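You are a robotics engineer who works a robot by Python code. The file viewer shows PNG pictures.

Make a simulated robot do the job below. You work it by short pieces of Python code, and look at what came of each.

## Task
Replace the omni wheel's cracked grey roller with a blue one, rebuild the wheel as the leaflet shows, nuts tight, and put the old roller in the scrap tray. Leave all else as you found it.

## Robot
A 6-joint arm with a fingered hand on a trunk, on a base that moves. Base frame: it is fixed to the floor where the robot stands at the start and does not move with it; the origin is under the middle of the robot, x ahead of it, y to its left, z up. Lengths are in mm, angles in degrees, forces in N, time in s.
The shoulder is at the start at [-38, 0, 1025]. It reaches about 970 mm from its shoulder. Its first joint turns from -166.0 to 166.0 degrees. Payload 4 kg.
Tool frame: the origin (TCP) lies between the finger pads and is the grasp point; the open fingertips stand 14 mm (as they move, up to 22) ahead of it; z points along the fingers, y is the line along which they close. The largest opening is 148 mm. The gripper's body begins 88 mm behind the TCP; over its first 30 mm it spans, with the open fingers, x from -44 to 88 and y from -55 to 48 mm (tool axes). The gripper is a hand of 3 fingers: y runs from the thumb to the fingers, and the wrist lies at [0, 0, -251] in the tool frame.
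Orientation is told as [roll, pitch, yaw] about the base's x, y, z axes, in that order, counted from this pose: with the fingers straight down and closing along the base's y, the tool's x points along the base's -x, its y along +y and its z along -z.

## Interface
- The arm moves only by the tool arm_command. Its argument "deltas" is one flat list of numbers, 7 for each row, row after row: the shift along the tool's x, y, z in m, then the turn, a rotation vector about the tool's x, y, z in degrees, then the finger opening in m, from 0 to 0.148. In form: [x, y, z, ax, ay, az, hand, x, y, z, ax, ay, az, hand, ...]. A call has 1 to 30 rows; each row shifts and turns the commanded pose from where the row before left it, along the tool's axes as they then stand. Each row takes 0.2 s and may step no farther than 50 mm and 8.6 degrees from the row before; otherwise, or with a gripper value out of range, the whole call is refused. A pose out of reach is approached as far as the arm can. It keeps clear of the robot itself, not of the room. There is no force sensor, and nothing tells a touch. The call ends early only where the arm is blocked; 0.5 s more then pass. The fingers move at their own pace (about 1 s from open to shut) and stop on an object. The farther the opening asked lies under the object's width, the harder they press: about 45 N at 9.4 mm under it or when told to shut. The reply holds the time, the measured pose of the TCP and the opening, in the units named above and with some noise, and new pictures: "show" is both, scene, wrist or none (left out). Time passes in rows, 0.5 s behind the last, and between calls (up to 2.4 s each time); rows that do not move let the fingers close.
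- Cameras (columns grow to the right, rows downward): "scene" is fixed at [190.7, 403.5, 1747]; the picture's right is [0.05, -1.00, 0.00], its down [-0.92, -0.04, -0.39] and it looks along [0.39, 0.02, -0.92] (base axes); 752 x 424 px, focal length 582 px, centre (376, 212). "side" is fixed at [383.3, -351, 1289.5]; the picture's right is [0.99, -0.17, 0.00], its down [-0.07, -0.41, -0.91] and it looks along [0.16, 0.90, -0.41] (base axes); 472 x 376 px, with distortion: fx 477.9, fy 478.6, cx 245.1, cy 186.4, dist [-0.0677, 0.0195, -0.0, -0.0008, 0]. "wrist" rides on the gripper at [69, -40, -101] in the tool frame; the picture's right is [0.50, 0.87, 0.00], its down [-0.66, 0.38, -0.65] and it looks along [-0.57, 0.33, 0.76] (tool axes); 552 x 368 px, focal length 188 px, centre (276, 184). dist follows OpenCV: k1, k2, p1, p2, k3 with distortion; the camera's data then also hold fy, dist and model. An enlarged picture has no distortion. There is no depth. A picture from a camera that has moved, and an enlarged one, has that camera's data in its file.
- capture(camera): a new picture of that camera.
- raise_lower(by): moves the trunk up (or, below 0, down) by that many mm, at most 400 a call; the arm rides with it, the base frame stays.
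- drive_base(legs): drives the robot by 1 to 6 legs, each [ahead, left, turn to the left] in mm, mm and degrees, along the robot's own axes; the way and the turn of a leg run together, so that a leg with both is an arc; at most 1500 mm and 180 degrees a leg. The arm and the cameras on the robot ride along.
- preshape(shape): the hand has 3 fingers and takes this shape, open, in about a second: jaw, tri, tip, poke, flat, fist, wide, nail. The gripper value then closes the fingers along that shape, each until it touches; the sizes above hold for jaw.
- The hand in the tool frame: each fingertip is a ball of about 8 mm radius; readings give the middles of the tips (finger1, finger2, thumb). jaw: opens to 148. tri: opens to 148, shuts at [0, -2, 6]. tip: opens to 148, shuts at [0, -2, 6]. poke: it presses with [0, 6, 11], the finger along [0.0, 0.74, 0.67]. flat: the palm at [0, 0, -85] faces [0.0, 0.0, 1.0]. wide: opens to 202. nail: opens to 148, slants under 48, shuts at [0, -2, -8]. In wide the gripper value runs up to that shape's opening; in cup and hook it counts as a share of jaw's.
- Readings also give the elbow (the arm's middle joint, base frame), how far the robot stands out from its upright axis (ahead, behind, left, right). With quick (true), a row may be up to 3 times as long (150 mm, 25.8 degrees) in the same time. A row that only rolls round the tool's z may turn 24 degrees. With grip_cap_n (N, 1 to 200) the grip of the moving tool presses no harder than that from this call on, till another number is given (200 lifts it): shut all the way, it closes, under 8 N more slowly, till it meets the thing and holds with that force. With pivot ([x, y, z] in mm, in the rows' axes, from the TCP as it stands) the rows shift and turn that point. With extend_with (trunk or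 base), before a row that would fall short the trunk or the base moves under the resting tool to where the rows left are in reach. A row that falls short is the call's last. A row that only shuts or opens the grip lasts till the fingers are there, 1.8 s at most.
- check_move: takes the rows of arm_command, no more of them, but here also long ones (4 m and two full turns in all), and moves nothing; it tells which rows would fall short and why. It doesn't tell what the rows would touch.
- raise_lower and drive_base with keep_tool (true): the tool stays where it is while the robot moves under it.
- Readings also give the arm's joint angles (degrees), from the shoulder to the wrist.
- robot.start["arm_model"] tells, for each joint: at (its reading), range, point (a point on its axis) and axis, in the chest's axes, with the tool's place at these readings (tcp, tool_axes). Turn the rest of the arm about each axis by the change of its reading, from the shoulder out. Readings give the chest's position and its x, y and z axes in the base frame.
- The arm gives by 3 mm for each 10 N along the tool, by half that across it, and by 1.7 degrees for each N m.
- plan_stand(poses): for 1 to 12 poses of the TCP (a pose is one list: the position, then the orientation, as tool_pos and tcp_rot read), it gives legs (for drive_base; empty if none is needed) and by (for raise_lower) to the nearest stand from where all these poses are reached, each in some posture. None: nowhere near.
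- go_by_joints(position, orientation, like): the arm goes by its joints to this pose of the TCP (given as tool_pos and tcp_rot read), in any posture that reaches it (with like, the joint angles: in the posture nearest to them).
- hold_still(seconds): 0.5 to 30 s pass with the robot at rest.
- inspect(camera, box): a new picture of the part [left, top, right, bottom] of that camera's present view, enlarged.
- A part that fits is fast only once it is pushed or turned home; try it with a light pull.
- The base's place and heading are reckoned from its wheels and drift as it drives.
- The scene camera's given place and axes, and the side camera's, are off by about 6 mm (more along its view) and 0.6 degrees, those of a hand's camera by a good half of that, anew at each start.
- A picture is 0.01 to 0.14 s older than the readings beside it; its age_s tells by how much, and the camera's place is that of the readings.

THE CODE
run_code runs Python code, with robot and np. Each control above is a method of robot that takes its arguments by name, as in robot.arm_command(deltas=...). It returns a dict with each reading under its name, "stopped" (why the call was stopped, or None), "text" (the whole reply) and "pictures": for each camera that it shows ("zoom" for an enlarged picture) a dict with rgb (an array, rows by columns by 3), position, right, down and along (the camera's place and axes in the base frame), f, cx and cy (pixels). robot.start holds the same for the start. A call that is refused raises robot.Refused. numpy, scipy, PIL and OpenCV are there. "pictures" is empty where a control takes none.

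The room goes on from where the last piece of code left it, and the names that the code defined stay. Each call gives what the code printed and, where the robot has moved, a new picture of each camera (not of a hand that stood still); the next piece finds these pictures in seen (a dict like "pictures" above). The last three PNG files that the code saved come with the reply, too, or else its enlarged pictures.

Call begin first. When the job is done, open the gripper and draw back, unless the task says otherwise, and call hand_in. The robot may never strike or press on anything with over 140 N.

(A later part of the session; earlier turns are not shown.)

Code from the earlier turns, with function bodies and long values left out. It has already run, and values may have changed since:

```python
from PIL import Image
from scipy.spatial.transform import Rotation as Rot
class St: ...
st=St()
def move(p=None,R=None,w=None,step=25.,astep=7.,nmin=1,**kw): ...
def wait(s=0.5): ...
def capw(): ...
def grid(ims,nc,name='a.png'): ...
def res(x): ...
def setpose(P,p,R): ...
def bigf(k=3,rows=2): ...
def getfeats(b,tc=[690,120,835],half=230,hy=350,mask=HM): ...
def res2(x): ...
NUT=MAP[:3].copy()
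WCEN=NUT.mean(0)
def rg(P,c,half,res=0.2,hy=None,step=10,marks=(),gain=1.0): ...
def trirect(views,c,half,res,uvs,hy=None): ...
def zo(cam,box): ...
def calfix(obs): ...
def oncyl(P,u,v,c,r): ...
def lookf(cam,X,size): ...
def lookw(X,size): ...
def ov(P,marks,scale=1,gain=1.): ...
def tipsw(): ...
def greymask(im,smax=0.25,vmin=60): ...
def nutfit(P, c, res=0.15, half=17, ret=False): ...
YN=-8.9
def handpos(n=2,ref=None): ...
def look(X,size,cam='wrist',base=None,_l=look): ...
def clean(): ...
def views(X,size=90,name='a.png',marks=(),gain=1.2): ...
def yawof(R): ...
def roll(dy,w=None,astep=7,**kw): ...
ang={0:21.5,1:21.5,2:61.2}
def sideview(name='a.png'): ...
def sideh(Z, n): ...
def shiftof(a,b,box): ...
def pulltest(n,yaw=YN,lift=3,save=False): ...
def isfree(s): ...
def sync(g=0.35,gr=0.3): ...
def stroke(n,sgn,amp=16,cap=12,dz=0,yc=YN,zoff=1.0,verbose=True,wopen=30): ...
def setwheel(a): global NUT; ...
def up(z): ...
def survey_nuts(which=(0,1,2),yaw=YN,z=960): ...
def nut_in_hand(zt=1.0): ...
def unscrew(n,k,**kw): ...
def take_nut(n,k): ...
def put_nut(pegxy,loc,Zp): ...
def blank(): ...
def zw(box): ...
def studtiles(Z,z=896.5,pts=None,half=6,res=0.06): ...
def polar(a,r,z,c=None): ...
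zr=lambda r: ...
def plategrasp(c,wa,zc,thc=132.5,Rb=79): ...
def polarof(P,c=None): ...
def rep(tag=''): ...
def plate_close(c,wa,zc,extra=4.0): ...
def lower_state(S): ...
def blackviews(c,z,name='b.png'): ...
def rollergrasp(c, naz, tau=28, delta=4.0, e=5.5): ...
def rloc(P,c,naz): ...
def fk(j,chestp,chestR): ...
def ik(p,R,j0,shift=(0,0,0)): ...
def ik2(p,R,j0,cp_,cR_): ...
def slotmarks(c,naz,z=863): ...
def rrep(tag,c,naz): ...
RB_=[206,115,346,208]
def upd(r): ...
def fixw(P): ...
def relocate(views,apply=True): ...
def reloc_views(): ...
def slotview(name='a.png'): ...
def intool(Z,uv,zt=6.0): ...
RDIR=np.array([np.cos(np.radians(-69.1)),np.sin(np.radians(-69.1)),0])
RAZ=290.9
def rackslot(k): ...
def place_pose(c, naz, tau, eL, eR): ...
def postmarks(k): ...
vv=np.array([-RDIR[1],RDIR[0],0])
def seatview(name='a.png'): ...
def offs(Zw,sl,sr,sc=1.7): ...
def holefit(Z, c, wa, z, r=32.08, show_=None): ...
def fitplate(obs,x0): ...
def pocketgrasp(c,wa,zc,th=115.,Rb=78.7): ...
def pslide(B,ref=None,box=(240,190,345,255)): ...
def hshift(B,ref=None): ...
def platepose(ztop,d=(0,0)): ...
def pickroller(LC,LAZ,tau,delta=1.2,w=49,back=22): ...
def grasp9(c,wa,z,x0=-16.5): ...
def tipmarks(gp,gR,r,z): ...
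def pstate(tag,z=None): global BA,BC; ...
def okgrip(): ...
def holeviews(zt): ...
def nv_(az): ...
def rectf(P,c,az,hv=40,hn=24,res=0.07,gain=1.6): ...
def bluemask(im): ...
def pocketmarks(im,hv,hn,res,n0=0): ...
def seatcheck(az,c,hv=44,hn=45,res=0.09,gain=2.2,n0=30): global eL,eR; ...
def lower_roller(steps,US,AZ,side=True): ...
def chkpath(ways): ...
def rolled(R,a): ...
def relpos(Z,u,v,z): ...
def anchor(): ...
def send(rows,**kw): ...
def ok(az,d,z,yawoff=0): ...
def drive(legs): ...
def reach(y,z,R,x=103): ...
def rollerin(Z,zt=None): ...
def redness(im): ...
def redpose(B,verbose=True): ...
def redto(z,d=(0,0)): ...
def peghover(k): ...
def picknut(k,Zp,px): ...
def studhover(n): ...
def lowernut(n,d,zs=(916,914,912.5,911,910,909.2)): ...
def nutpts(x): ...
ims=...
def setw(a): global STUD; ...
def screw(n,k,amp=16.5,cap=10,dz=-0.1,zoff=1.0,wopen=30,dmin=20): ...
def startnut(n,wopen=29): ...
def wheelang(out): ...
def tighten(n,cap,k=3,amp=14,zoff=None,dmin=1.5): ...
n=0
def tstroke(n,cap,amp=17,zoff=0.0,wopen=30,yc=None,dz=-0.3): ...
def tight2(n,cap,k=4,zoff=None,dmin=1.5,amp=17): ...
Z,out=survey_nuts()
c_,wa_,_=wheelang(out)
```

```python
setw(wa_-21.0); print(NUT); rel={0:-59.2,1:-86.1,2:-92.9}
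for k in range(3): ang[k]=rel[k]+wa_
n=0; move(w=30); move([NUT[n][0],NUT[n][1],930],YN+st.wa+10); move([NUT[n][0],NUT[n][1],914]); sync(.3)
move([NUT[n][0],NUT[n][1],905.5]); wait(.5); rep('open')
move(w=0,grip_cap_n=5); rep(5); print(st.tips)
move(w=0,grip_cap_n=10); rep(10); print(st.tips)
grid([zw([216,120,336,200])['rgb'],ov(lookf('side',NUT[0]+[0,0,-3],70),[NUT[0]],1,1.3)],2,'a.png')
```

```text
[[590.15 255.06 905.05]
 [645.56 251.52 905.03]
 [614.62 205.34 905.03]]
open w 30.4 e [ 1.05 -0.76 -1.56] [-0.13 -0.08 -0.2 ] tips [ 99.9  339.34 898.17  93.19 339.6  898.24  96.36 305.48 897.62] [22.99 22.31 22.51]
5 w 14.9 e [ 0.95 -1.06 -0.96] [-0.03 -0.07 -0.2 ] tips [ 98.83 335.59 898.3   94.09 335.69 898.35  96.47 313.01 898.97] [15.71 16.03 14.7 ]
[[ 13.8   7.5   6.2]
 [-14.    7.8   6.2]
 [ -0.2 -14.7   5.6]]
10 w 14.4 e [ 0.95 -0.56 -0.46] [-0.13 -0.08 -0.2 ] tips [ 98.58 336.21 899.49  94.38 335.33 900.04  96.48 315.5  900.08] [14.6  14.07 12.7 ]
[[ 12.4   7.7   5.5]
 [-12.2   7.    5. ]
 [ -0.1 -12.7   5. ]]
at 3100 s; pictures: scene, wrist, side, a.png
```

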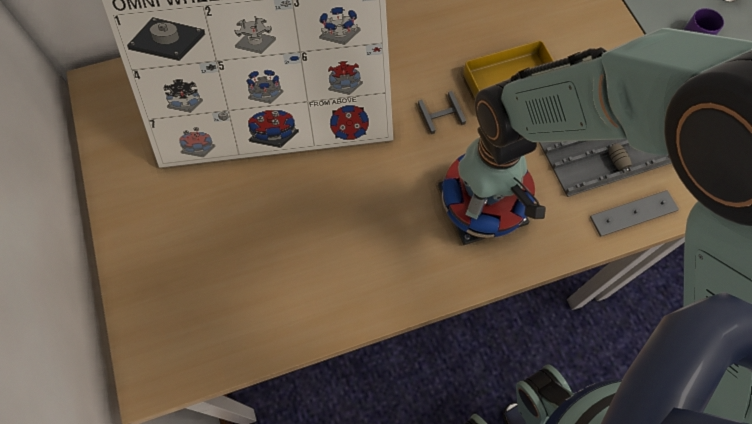

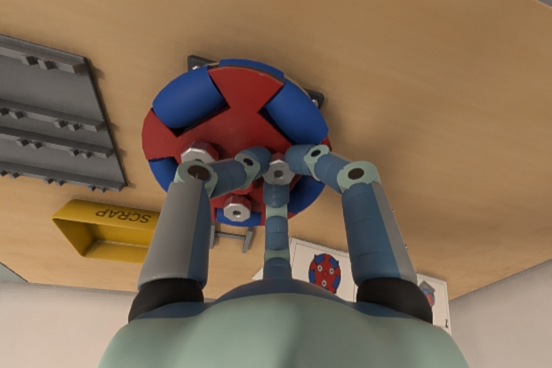

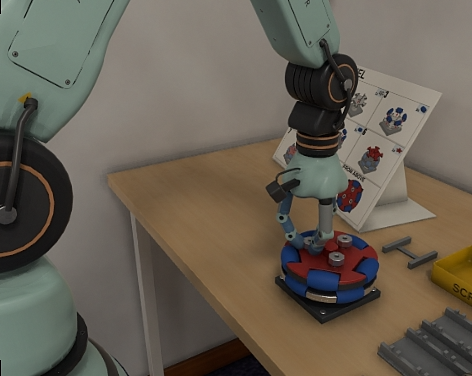

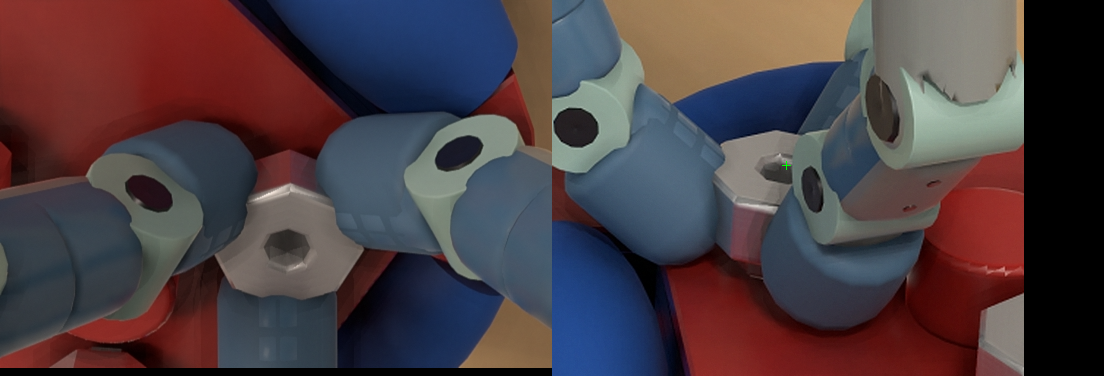

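```python
move(w=30); wait(.5); print('open',st.w); up(930)
def probe(n,yaw,zoff,caps=(2,5,10)):
    if st.cp[2]<930: up(930)
    move([NUT[n][0],NUT[n][1],930],yaw); move([NUT[n][0],NUT[n][1],914]); sync(.3)
    move([NUT[n][0],NUT[n][1],905+zoff]); wait(.5)
    for cap in caps:
        t0=st.r['time']; move(w=0,grip_cap_n=cap); print(n,'cap',cap,'w',st.w,'rad',np.linalg.norm(st.tips[:,:2],axis=1).round(1),'tz',st.tips[:,2],'e',st.p-st.cp,'dt %.1f'%(st.r['time']-t0))
    im=zw([216,120,336,200])['rgb']; move(w=30); up(930); return im
ims=[probe(2,YN+st.wa,1.0),probe(0,YN+st.wa,1.0),probe(0,YN+st.wa+14,2.0)]
print(st.r['text']); grid(ims,3,'a.png')
```

```text
open 31.0
2 cap 2 w 16.8 rad [16.4 14.6 15.8] tz [5.8 6.1 6.1] e [ 0.37 -0.76 -1.26] dt 1.0
2 cap 5 w 15.8 rad [16.  14.6 15.8] tz [5.9 6.1 6.1] e [ 0.47 -0.65 -1.26] dt 0.7
2 cap 10 w 16.2 rad [15.9 14.  15.1] tz [5.1 5.6 5.2] e [ 0.37 -0.66 -1.46] dt 0.4
0 cap 2 w 19.2 rad [18.4 17.6 16.9] tz [5.6 5.5 6. ] e [ 0.66 -2.07 -1.06] dt 1.1
0 cap 5 w 19.4 rad [18.4 17.6 16.9] tz [5.6 5.5 6. ] e [ 0.66 -1.97 -1.06] dt 0.4
0 cap 10 w 19.9 rad [17.3 17.4 16.8] tz [5.8 5.3 5.3] e [ 0.66 -1.97 -1.36] dt 0.5
0 cap 2 w 19.0 rad [17.6 17.9 18.4] tz [7.4 5.7 6.2] e [0.53 1.13 1.24] dt 1.3
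0 cap 5 w 17.9 rad [17.3 17.9 17. ] tz [6.9 5.7 6.3] e [0.53 1.13 1.14] dt 0.6
0 cap 10 w 18.7 rad [16.9 17.6 16.4] tz [6.1 6.1 4.9] e [0.43 1.23 0.74] dt 0.5
time: 3122.6
tool_pos: [592.5, 250.1, 930.1]
tcp_rot: [0.0, 0.0, 9.7]
grip_width: 30.3
shape: jaw
fingertips: [[20.2, 12.3, 5.9], [-18.3, 11.8, 6.7], [0.3, -23.7, 5.4]]
joint angles: [7.5, 16.5, 0.0, 120.5, 1.9, 35.1, -73.9]
elbow: [385.6, 150.1, 1440.9]
joints allow a turn about the tool's z of: [240.0, -100.0]
trunk travel left (down, up): [-267.0, 49.0]
robot x, y, heading: [240.5, 73.5, 34.9]
stands out: [453.0, 283.0, 382.0, 260.0]
chest position: [194.7, 40.7, 1121.2]
chest axes: [[0.8127, 0.5656, -0.1399], [-0.5712, 0.8208, 0.0], [0.1148, 0.0799, 0.9902]]
at 3123 s; pictures: scene, wrist, side, a.png
```

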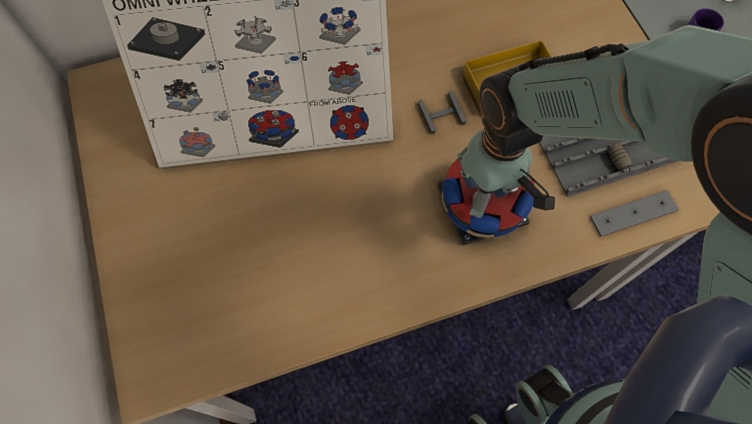

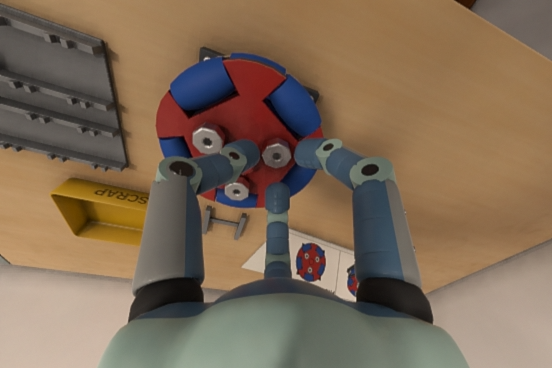

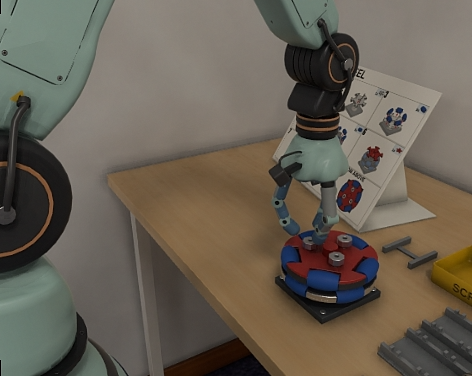

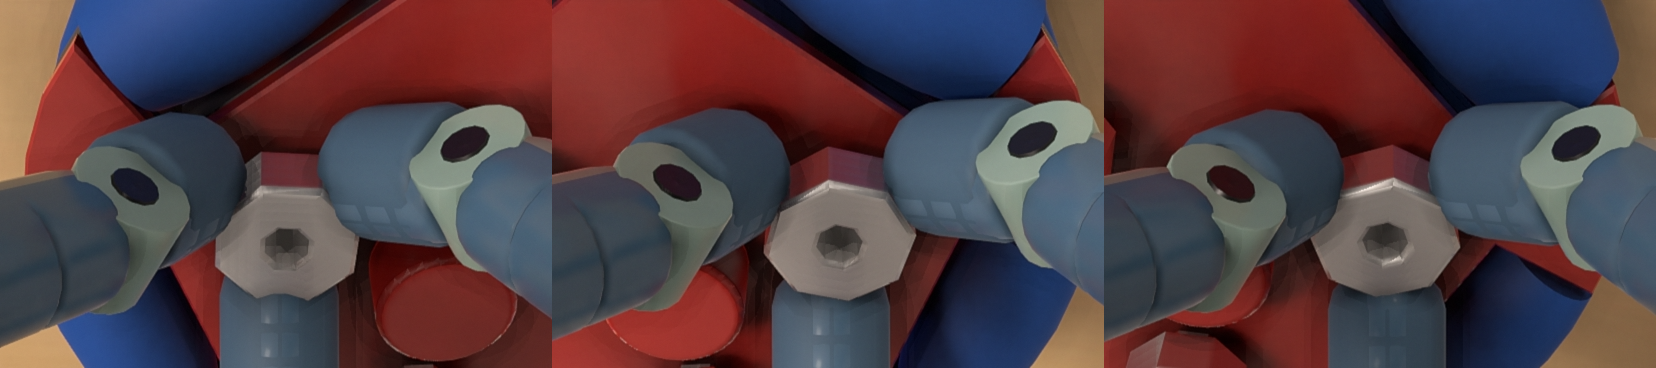

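```python
def trackwheel(n,c):
    a=np.degrees(np.arctan2(*(c[:2]-WCEN[:2])[::-1]))-(120,0,240)[n]; a=(a+180)%360-180-21.0
    a=float(np.clip(0.3*st.wa+0.7*a,-5.5,5.3)); setw(a)
def tstroke(n,cap,amp=16,zoff=0.3,wopen=30,dz=-0.3):
    for attempt in range(4):
        c=np.array([NUT[n][0],NUT[n][1],NUT[n][2]+zoff]); yc=YN+st.wa
        move(c,yc+amp-attempt,w=wopen,astep=8); sync(0.2,0.2)
        move(w=0,grip_cap_n=2); r0=np.linalg.norm(st.tips[:,:2],axis=1).mean()
        if r0>16.4: break
        print('  regrip, r0 %.1f'%r0); move(w=wopen)
    else: return None,None
    move(w=0,grip_cap_n=cap); w1=st.w; e1=st.p-st.cp
    move(st.cp+[0,0,dz],Rot.from_rotvec([0,0,-2*amp],degrees=True).as_matrix()@st.cR,astep=6); lag=Rot.from_matrix(st.R@st.cR.T).as_rotvec(degrees=True)[2]; t2=st.tips.copy(); e=st.p-st.cp; w2=st.w
    move(w=wopen); Zg=zw([216,120,336,200])
    ref=NUT[n].copy(); Z=lookw(ref,70); q=nutfit(Z,ref); sync(0.15,0.1)
    if q is None or st.p[2]-st.cp[2]>2.5: print('odd',st.p-st.cp); return None,Zg['rgb']
    exp=ang[n]-15; a=q['a']+45*np.round((exp-q['a'])/45); d=a-ang[n]; ang[n]=a; trackwheel(n,q['c'])
    print('ang %.1f rel %.1f d %.1f lag %.1f r0 %.1f w %.1f %.1f'%(a,a-21-st.wa,d,lag,r0,w1,w2),'rad',np.linalg.norm(t2[:,:2],axis=1).round(1),'tz',t2[:,2],'e',e,'off',(q['c']-ref)[:2],'wa %.1f'%st.wa)
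    return d,Zg['rgb']
def tight2(n,cap,k=4,zoff=None,dmin=1.5,amp=16):
    zoff=(0.3,0.8,0.3)[n] if zoff is None else zoff; wopen=(30,29,30)[n]
    if st.cp[2]<930: up(930)
    move(w=wopen); move([NUT[n][0],NUT[n][1],930],YN+st.wa+amp); move([NUT[n][0],NUT[n][1],914]); sync(.3); ims=[]
    for i in range(k):
        d,im=tstroke(n,cap,amp,zoff,wopen)
        if im is not None: ims.append(im)
        if d is None or (d>-dmin and i>0): break
    up(930); return ims
move(R=YN+st.wa); Z,out=survey_nuts(); c_,wa_,_=wheelang(out); setw(wa_-21); print(wa_)
for k in range(3): ang[k]=out[k]['a']+45*np.round((rel[k]+wa_-out[k]['a'])/45); print(k,ang[k]-wa_)
ims=tight2(0,24,6); grid(ims,3,'a.png')
```

```text
0 [-0.91  0.26  0.  ] r 10.95 a 12.5 q 0.97
1 [-0.89  0.21  0.  ] r 11.07 a 29.9 q 0.97
2 [-0.89  0.26  0.  ] r 10.87 a 23.3 q 0.99
26.22121054107667
0 -58.72335116790563
1 -86.32002281247404
2 -92.93342216207117
ang -52.1 rel -77.6 d -19.6 lag 0.5 r0 17.9 w 20.3 19.9 rad [15.6 14.4 17.3] tz [4.2 5.  4.8] e [ 2.46  1.24 -0.87] off [0.3 0.5] wa 4.5
ang -60.1 rel -80.7 d -8.0 lag 0.4 r0 17.9 w 21.8 21.0 rad [15.5 17.6 13.7] tz [3.7 5.1 4.7] e [ 2.12  1.84 -0.81] off [2.28 3.26] wa -0.4
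ang -70.1 rel -88.0 d -10.0 lag 0.7 r0 18.0 w 20.0 19.4 rad [15.1 18.1 13.8] tz [5.  6.1 3.6] e [-0.54  0.78  0.85] off [0.99 2.02] wa -3.0
ang -70.2 rel -85.9 d -0.1 lag 0.2 r0 18.3 w 17.8 17.8 rad [14.3 16.2 15. ] tz [5.5 4.6 5.5] e [-0.77  0.58 -0.51] off [1.04 1.54] wa -5.3
at 3153 s; pictures: scene, wrist, side, a.png
```

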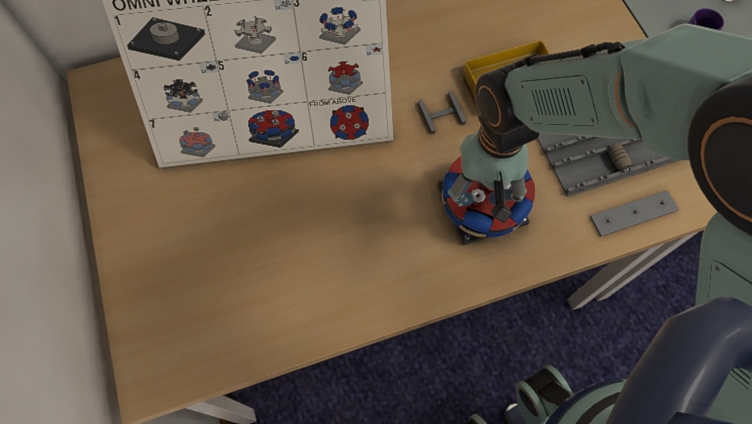

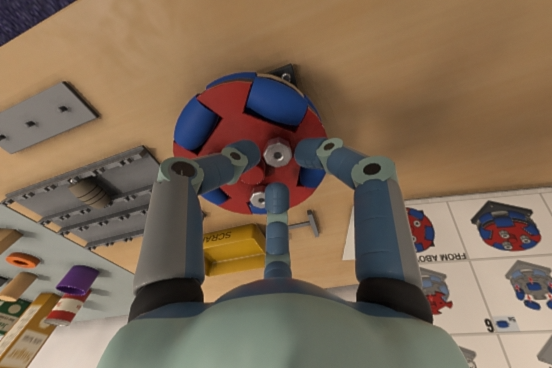

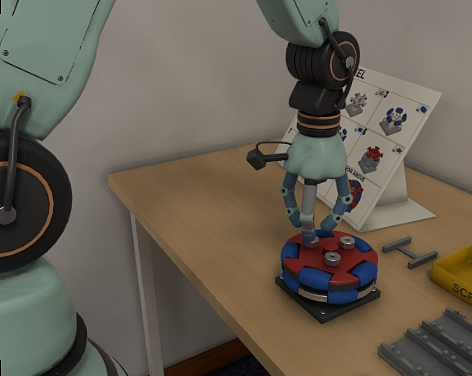

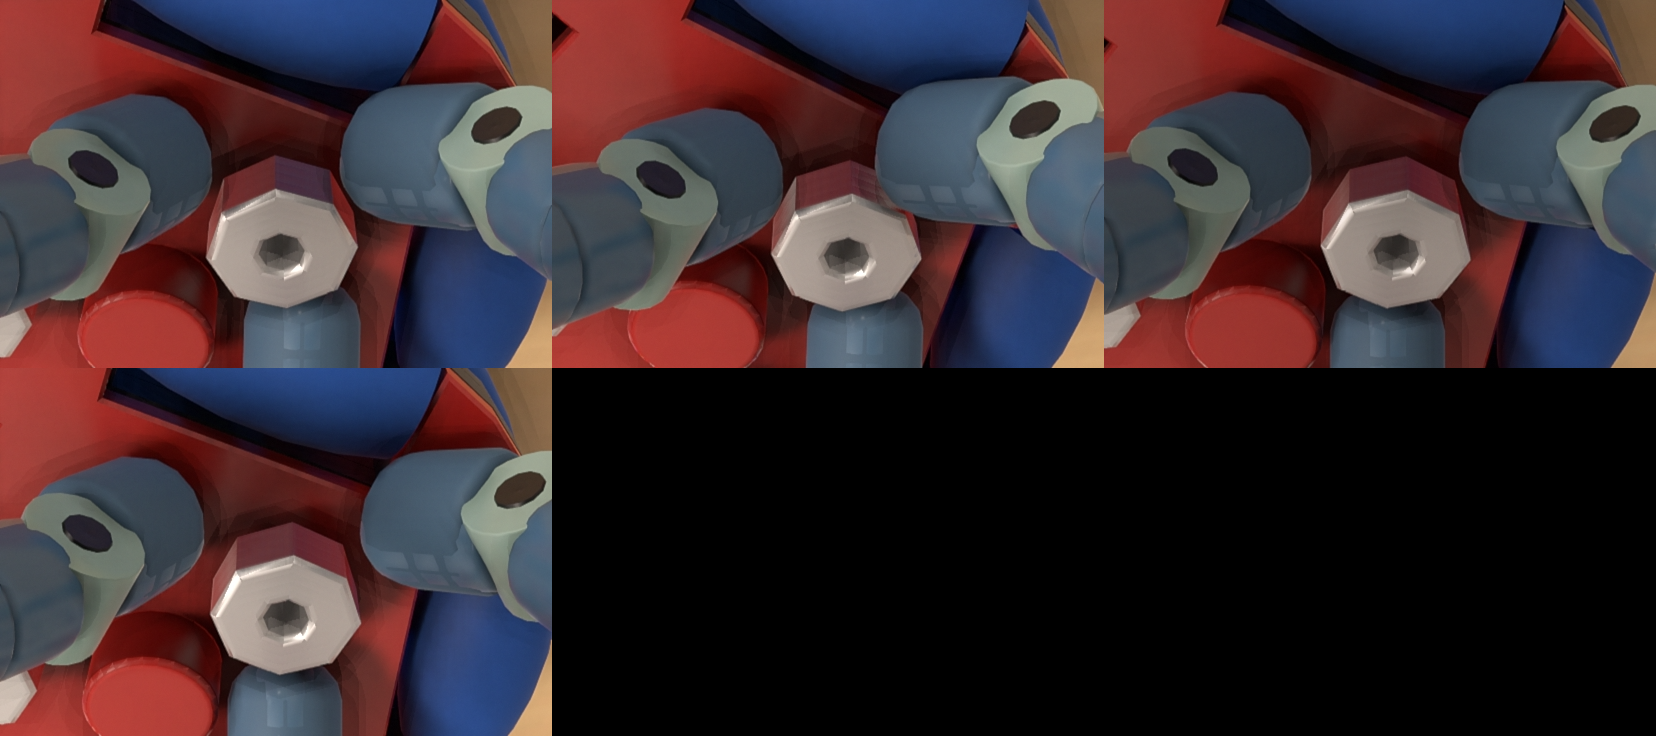

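```python
move(R=YN+st.wa); Z,out=survey_nuts(); c_,wa_,_=wheelang(out); setw(wa_-21); print(wa_)
rel[0]=-86
for k in range(3): ang[k]=out[k]['a']+45*np.round((rel[k]+wa_-out[k]['a'])/45); rel[k]=ang[k]-wa_; print(k,rel[k])
ims=[]
for n in (1,2,0):
    print('nut',n); ims+=tight2(n,30,4,amp=17,dmin=1.0)[-1:]
grid(ims,3,'a.png')
```

```text
0 [-0.72 -0.02  0.  ] r 10.87 a 20.1 q 0.96
1 [-0.92 -0.31  0.  ] r 11.02 a 19.2 q 0.98
2 [-1.06  0.15  0.  ] r 10.85 a 13.0 q 0.99
15.400087516672082
0 -85.31705441648077
1 -86.20260611190555
2 -92.43146962019914
nut 1
ang -70.7 rel -86.5 d 0.1 lag 0.1 r0 18.1 w 21.4 21.1 rad [16.8 15.4 14.2] tz [4.3 3.9 4. ] e [-1.47 -0.66 -1.53] off [-0.6   0.15] wa -5.2
ang -70.8 rel -86.6 d -0.1 lag 0.1 r0 18.0 w 19.0 18.9 rad [16.4 16.4 15.4] tz [4.  4.9 4.6] e [-0.1  -1.27 -0.45] off [-1.06 -0.31] wa -5.2
nut 2
ang -78.0 rel -93.8 d -0.9 lag -0.1 r0 17.5 w 18.6 18.0 rad [17.  15.9 15. ] tz [4.2 4.6 5. ] e [ 0.2  -0.61 -0.53] off [-0.11 -0.76] wa -5.1
ang -77.7 rel -93.2 d 0.2 lag -0.0 r0 17.8 w 18.7 19.2 rad [15.  16.9 14.1] tz [4.5 3.7 4.2] e [-1.32 -0.46 -0.19] off [-0.7   0.65] wa -5.5
nut 0
ang -70.3 rel -86.3 d -0.4 lag 0.1 r0 18.1 w 20.0 20.1 rad [16.1 16.5 13.7] tz [3.7 4.1 3.8] e [-1.8  -1.37 -0.31] off [-0.94  0.44] wa -5.0
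ang -70.6 rel -86.8 d -0.3 lag 0.2 r0 17.9 w 20.4 19.9 rad [16.3 16.9 14. ] tz [4.8 4.3 3.9] e [-0.54 -1.59 -0.19] off [ 0.28 -0.49] wa -4.8
at 3201 s; pictures: scene, wrist, side, a.png
```

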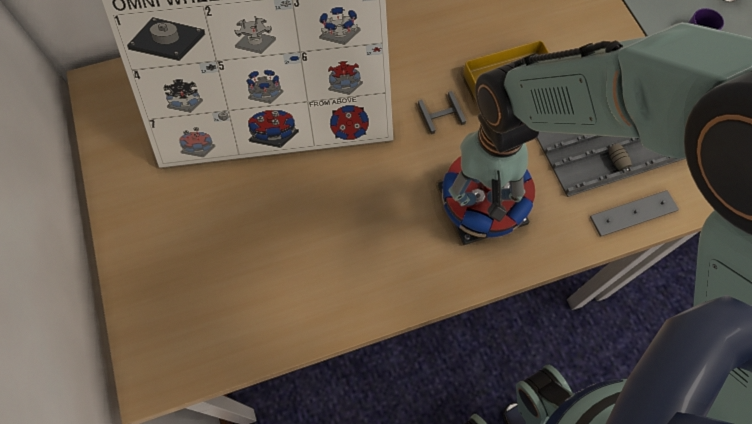

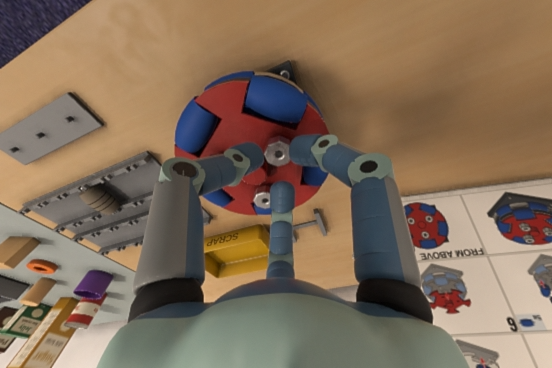

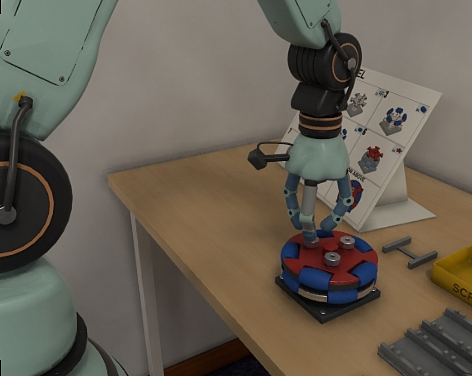

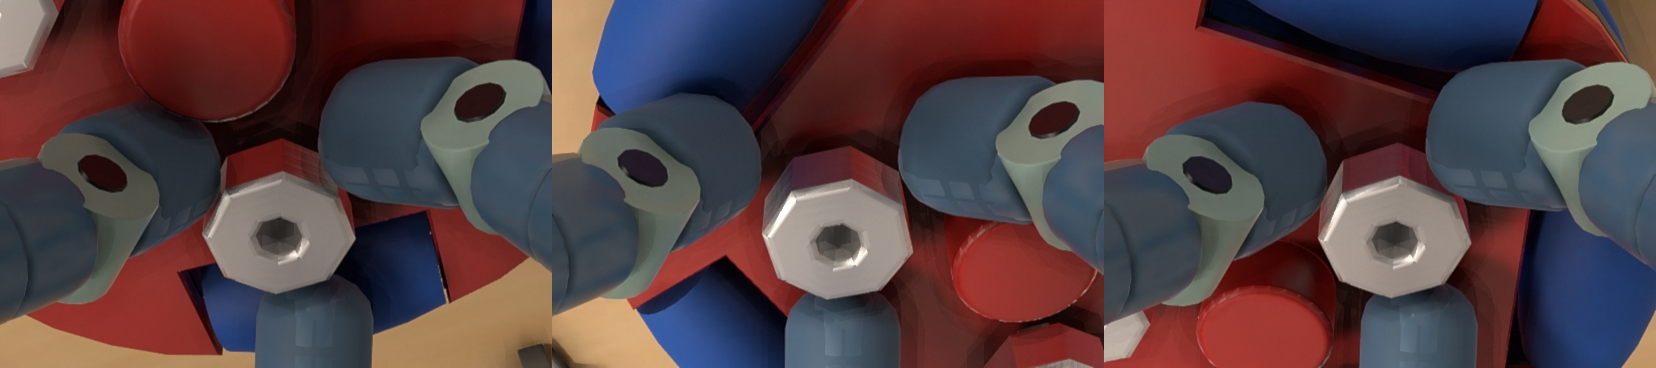

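```python
move(w=47,grip_cap_n=10); up(960); wait(.5); sync(.5,.5)
print(rackslot(3),RDIR,vv,st.tips)
Z=lookf('side',WCEN+[0,0,-30],220); Image.fromarray(ov(Z,[],2,1.3)).save('a.png')
```

```text
[707.18  -3.48 841.3 ] [ 0.36 -0.93  0.  ] [0.93 0.36 0.  ] [[ 28.5  14.6   6. ]
 [-27.1  16.    6.8]
 [ -0.2 -31.7   5.8]]
at 3203 s; pictures: scene, wrist, side, a.png
```

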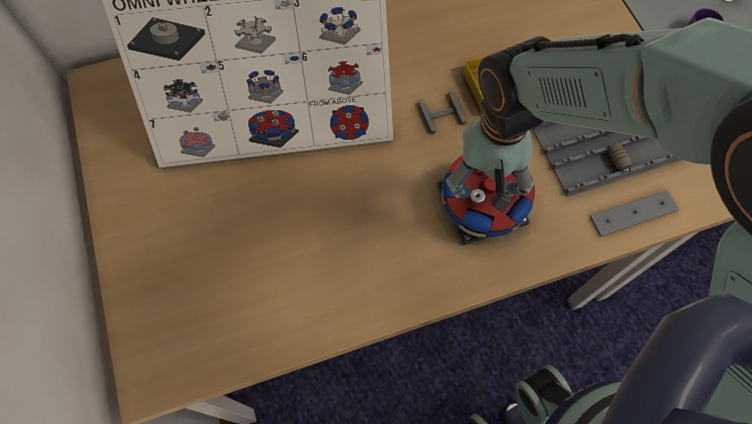

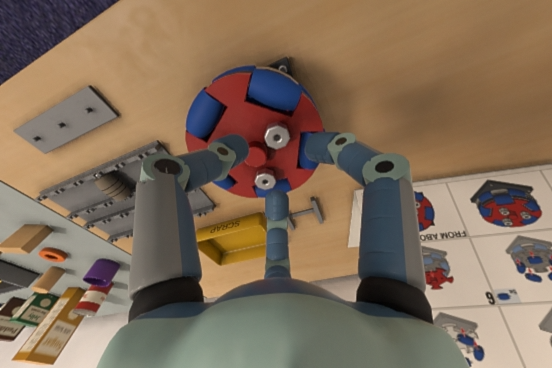

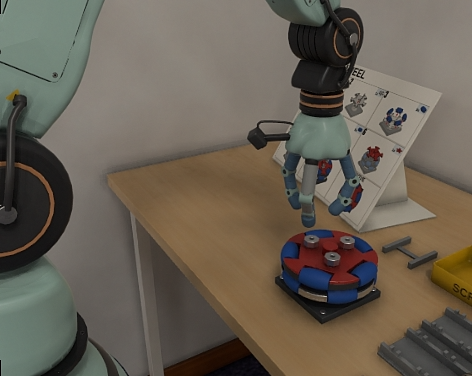

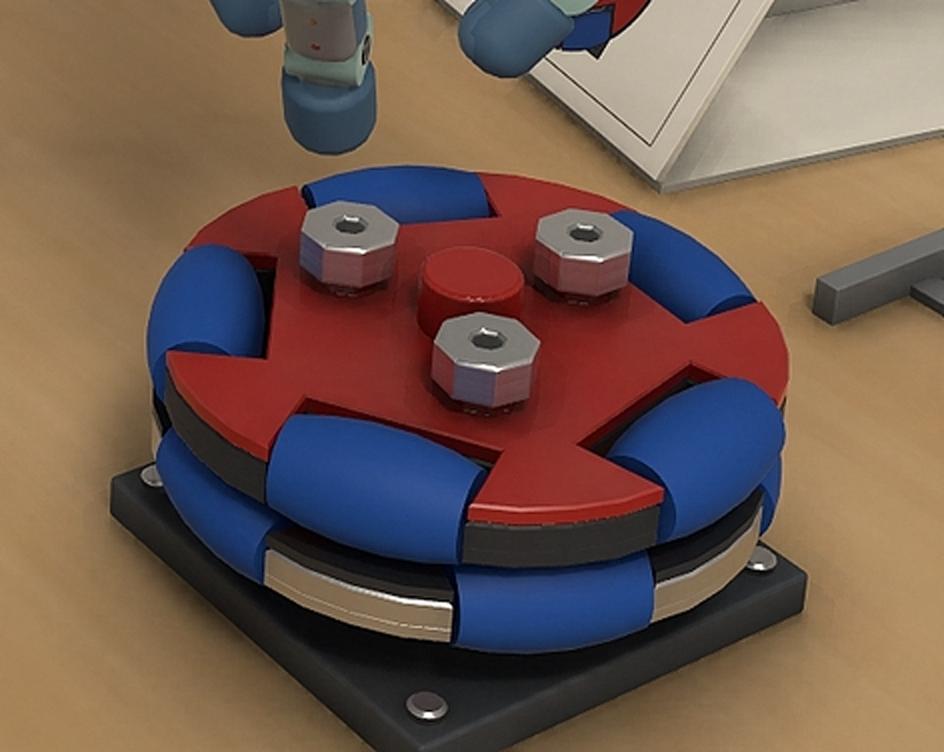

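```python
GC=rackslot(3)-0.8*vv-0.7*RDIR
gp,gR,inh=rollergrasp(GC,RAZ,17,1.3,5.3)
TC=np.array([856,177,838.]); tp,tR,_=rollergrasp(TC,RAZ,17,1.3,5.3)
print(chkpath([([760,150,970],-60),(gp+[0,0,110],gR),(gp,gR),(gp+[0,0,110],gR),(tp+[0,0,100],tR),(tp,tR)]))
print(chkpath([([800,160,970],-60)]))
move([800,160,970],-60,w=100,step=30); wait(.6); sync(.5,.5)
P=fixw(capw()); Z=lookw(np.array([856,177,840.]),230)
Image.fromarray(rg(Z,np.array([856,177,853.]),110,0.25,step=20,marks=[[856,177,853]],gain=1.2)).save('a.png'); Ztr=Z
```

```text
every row is in reach
every row is in reach
at 3206 s; pictures: scene, wrist, side, a.png
```

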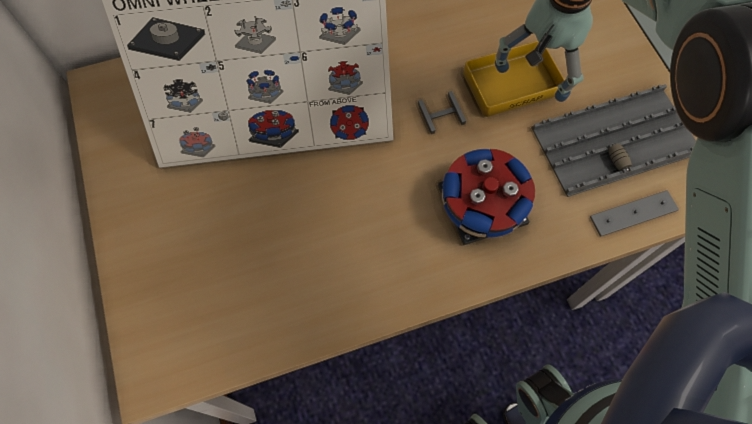

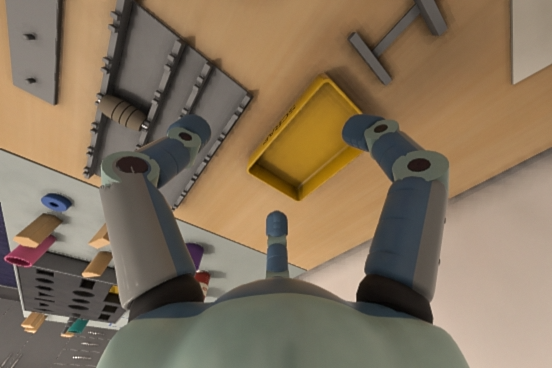

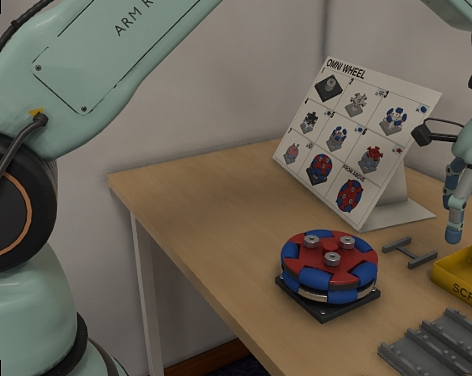

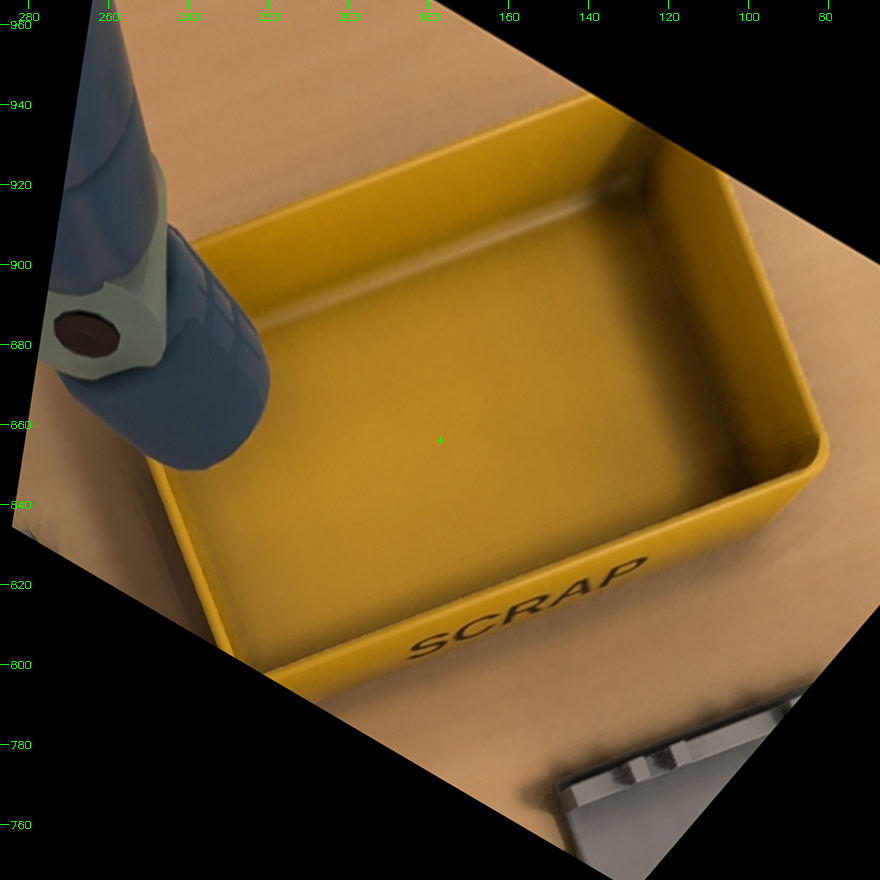

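```python
move(w=47); move(gp+[0,0,110],gR,step=25); move(gp-gR[:,2]*28,gR,step=15); wait(.6); sync(.5,.5); move(gp-gR[:,2]*25,gR); wait(.5)
Zs=lookf('scene',np.array([860,177,845.]),260)
a=rg(Zs,np.array([856,177,853.]),110,0.33,step=20,marks=[[872.3,172.2,853],[797,219.5,853],[849.25,83.25,853],[904.75,238.25,853],[942,139,853],[852.25,250,853]],gain=1.3)
Zg=lookw(GC,110)
b=rg(Zg,GC,40,0.12,step=10,marks=[GC,GC+vv*25,GC-vv*25,GC+vv*31,GC-vv*31],gain=1.3)
grid([a,b],2,'a.png'); print(Zg['hp']-st.cp,GC)
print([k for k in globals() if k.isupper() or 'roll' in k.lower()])
```

```text
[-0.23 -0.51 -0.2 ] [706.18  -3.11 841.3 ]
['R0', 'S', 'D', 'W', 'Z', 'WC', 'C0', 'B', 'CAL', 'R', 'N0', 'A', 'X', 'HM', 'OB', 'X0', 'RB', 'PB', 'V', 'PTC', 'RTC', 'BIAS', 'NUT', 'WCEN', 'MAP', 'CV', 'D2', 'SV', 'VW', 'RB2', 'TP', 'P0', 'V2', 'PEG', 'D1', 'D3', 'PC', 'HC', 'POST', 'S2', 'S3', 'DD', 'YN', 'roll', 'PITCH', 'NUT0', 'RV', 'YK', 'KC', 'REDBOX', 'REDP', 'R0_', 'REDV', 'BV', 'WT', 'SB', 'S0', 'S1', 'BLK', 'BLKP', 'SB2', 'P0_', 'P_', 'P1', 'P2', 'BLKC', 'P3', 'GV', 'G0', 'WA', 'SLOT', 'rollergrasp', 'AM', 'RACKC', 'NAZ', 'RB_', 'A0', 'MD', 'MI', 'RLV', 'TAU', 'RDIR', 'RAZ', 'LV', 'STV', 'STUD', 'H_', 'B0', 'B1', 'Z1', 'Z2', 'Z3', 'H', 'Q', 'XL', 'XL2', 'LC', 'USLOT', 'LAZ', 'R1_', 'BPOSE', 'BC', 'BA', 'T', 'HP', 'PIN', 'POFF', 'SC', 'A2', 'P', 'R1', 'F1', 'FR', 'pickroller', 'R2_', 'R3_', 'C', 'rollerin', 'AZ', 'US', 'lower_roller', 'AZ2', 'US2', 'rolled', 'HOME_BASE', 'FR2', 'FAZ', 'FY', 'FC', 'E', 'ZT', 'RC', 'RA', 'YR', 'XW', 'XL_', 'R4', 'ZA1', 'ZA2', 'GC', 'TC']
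at 3213 s; pictures: scene, wrist, side, a.png
```

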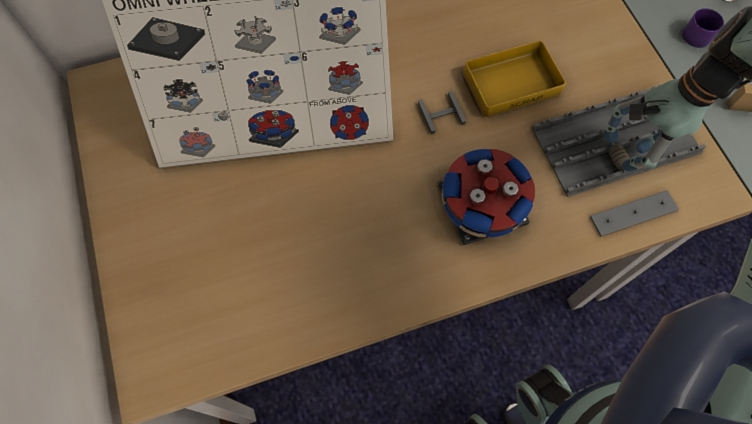

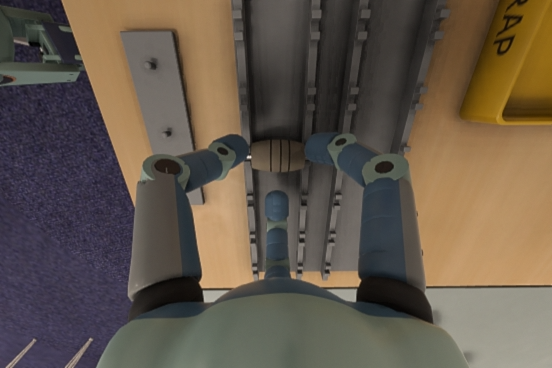

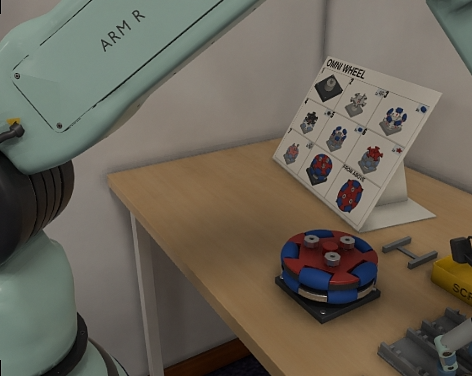

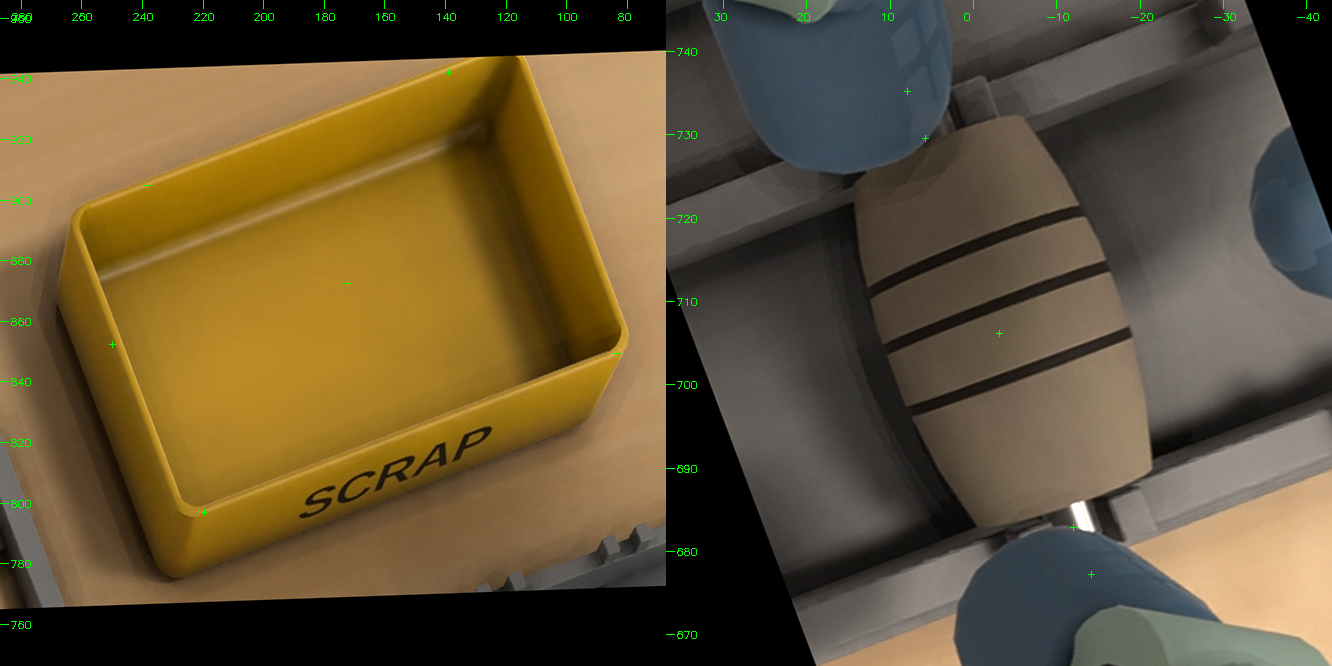

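```python
GC2=GC+[1.4,0.1,0]; R1_=pickroller(GC2,RAZ,17,1.2,w=47,back=15)
```

```text
at w 46.6 e [ 0.06  0.13 -0.29] [ 0.03  0.   -0.13] tips [ 27.2  -19.98   6.23   0.99  25.73  -6.96 -26.93 -19.83   6.56] [31.27 31.97 31.2 ]
1 w 36.2 e [-1.35  1.12 -0.69] [ 0.03  0.   -0.03] tips [ 24.51 -19.41   7.19   0.29  18.97  -5.09 -20.58 -18.23   5.35] [29.02 26.21 23.32]
3 w 35.0 e [-1.54  1.02 -0.69] [ 0.03  0.   -0.03] tips [ 21.35 -18.03   7.93  -0.93  18.52  -5.05 -20.8  -18.21   5.35] [25.94 25.73 23.32]
5 w 34.2 e [-1.54  1.02 -0.79] [ 0.03  0.   -0.03] tips [ 20.05 -18.1    7.43  -0.93  18.52  -5.15 -21.35 -17.15   5.45] [24.79 25.73 23.3 ]
up3 w 33.7 e [0.26 0.13 0.11] [ 0.03  0.   -0.13] tips [ 19.95 -15.62  11.14   0.4   19.99  -1.25 -19.96 -15.71   9.35] [23.   25.73 23.3 ]
at 3220 s; pictures: scene, wrist, side, a.png
```

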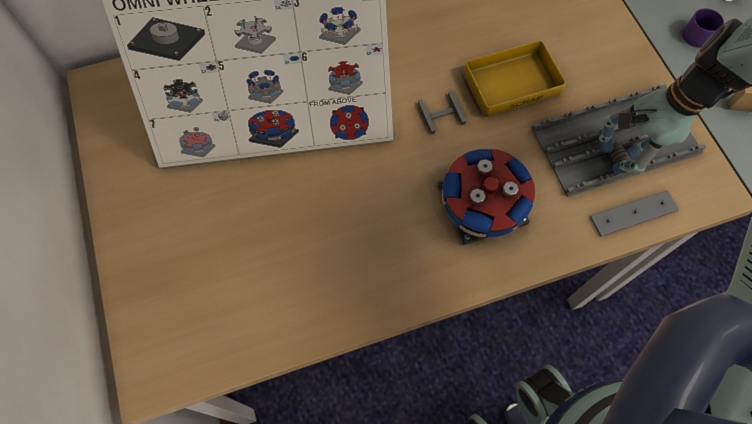

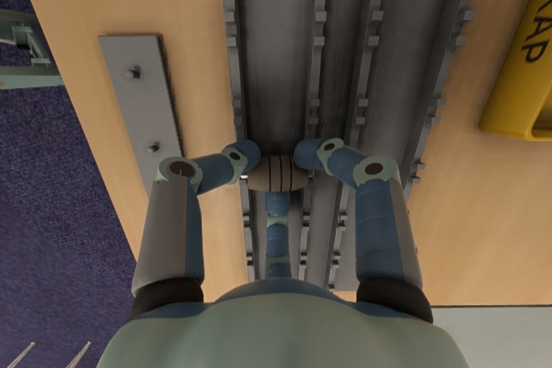

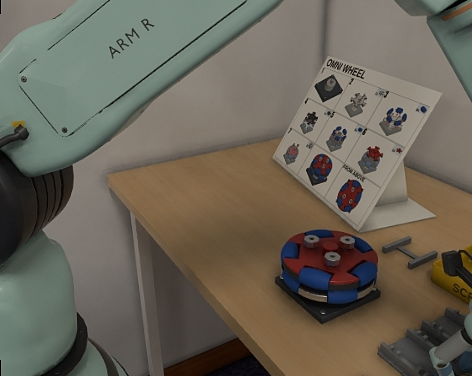

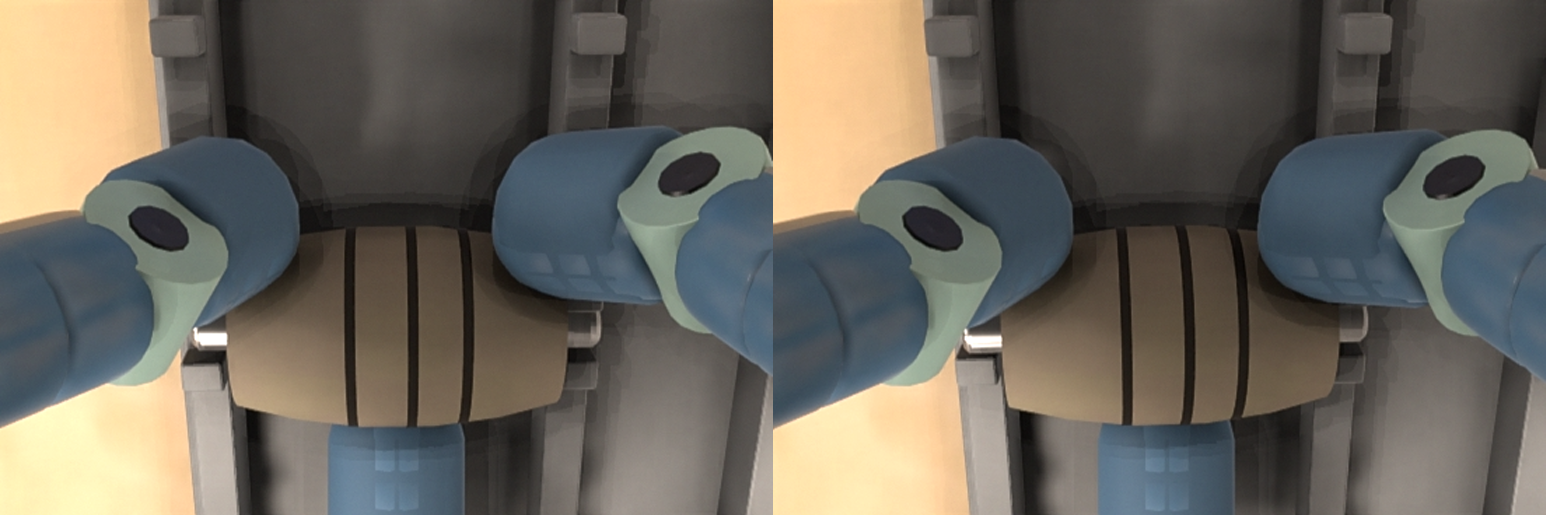

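```python
ims=[]
for dz in (3,3,4,8,15):
    move(st.cp+[0,0,dz],step=4); Zr=zw(RB_); print(dz,st.w,st.p-st.cp,shiftof(R1_['rgb'],Zr['rgb'],(230,200,350,290))); ims.append(Zr['rgb'])
wait(1.5); Zr=zw(RB_); print(st.w,shiftof(R1_['rgb'],Zr['rgb'],(230,200,350,290))); ims.append(Zr['rgb']); grid(ims,3,'a.png')
TC=np.array([872.5,171,838.5]); tp,tR,_=rollergrasp(TC,RAZ,17,1.2,5.3)
print(chkpath([([st.cp[0],st.cp[1],895],gR),([tp[0],tp[1],895],tR),(tp,tR),(tp+[0,0,100],tR)]),tp)
```

```text
3 33.8 [-0.14 -0.17 -1.09] (5, 0, 0.98)
3 33.8 [-0.74  0.23 -2.39] (7, -3, 0.91)
4 33.8 [ 0.37 -0.56 -2.29] (14, 1, 0.72)
8 32.3 [-0.24  0.33 -0.89] (-15, -3, 0.6)
15 31.9 [-0.33 -0.37  0.51] (-16, -3, 0.62)
31.7 (-19, -2, 0.64)
every row is in reach [871.44 173.77 846.93]
at 3225 s; pictures: scene, wrist, side, a.png
```

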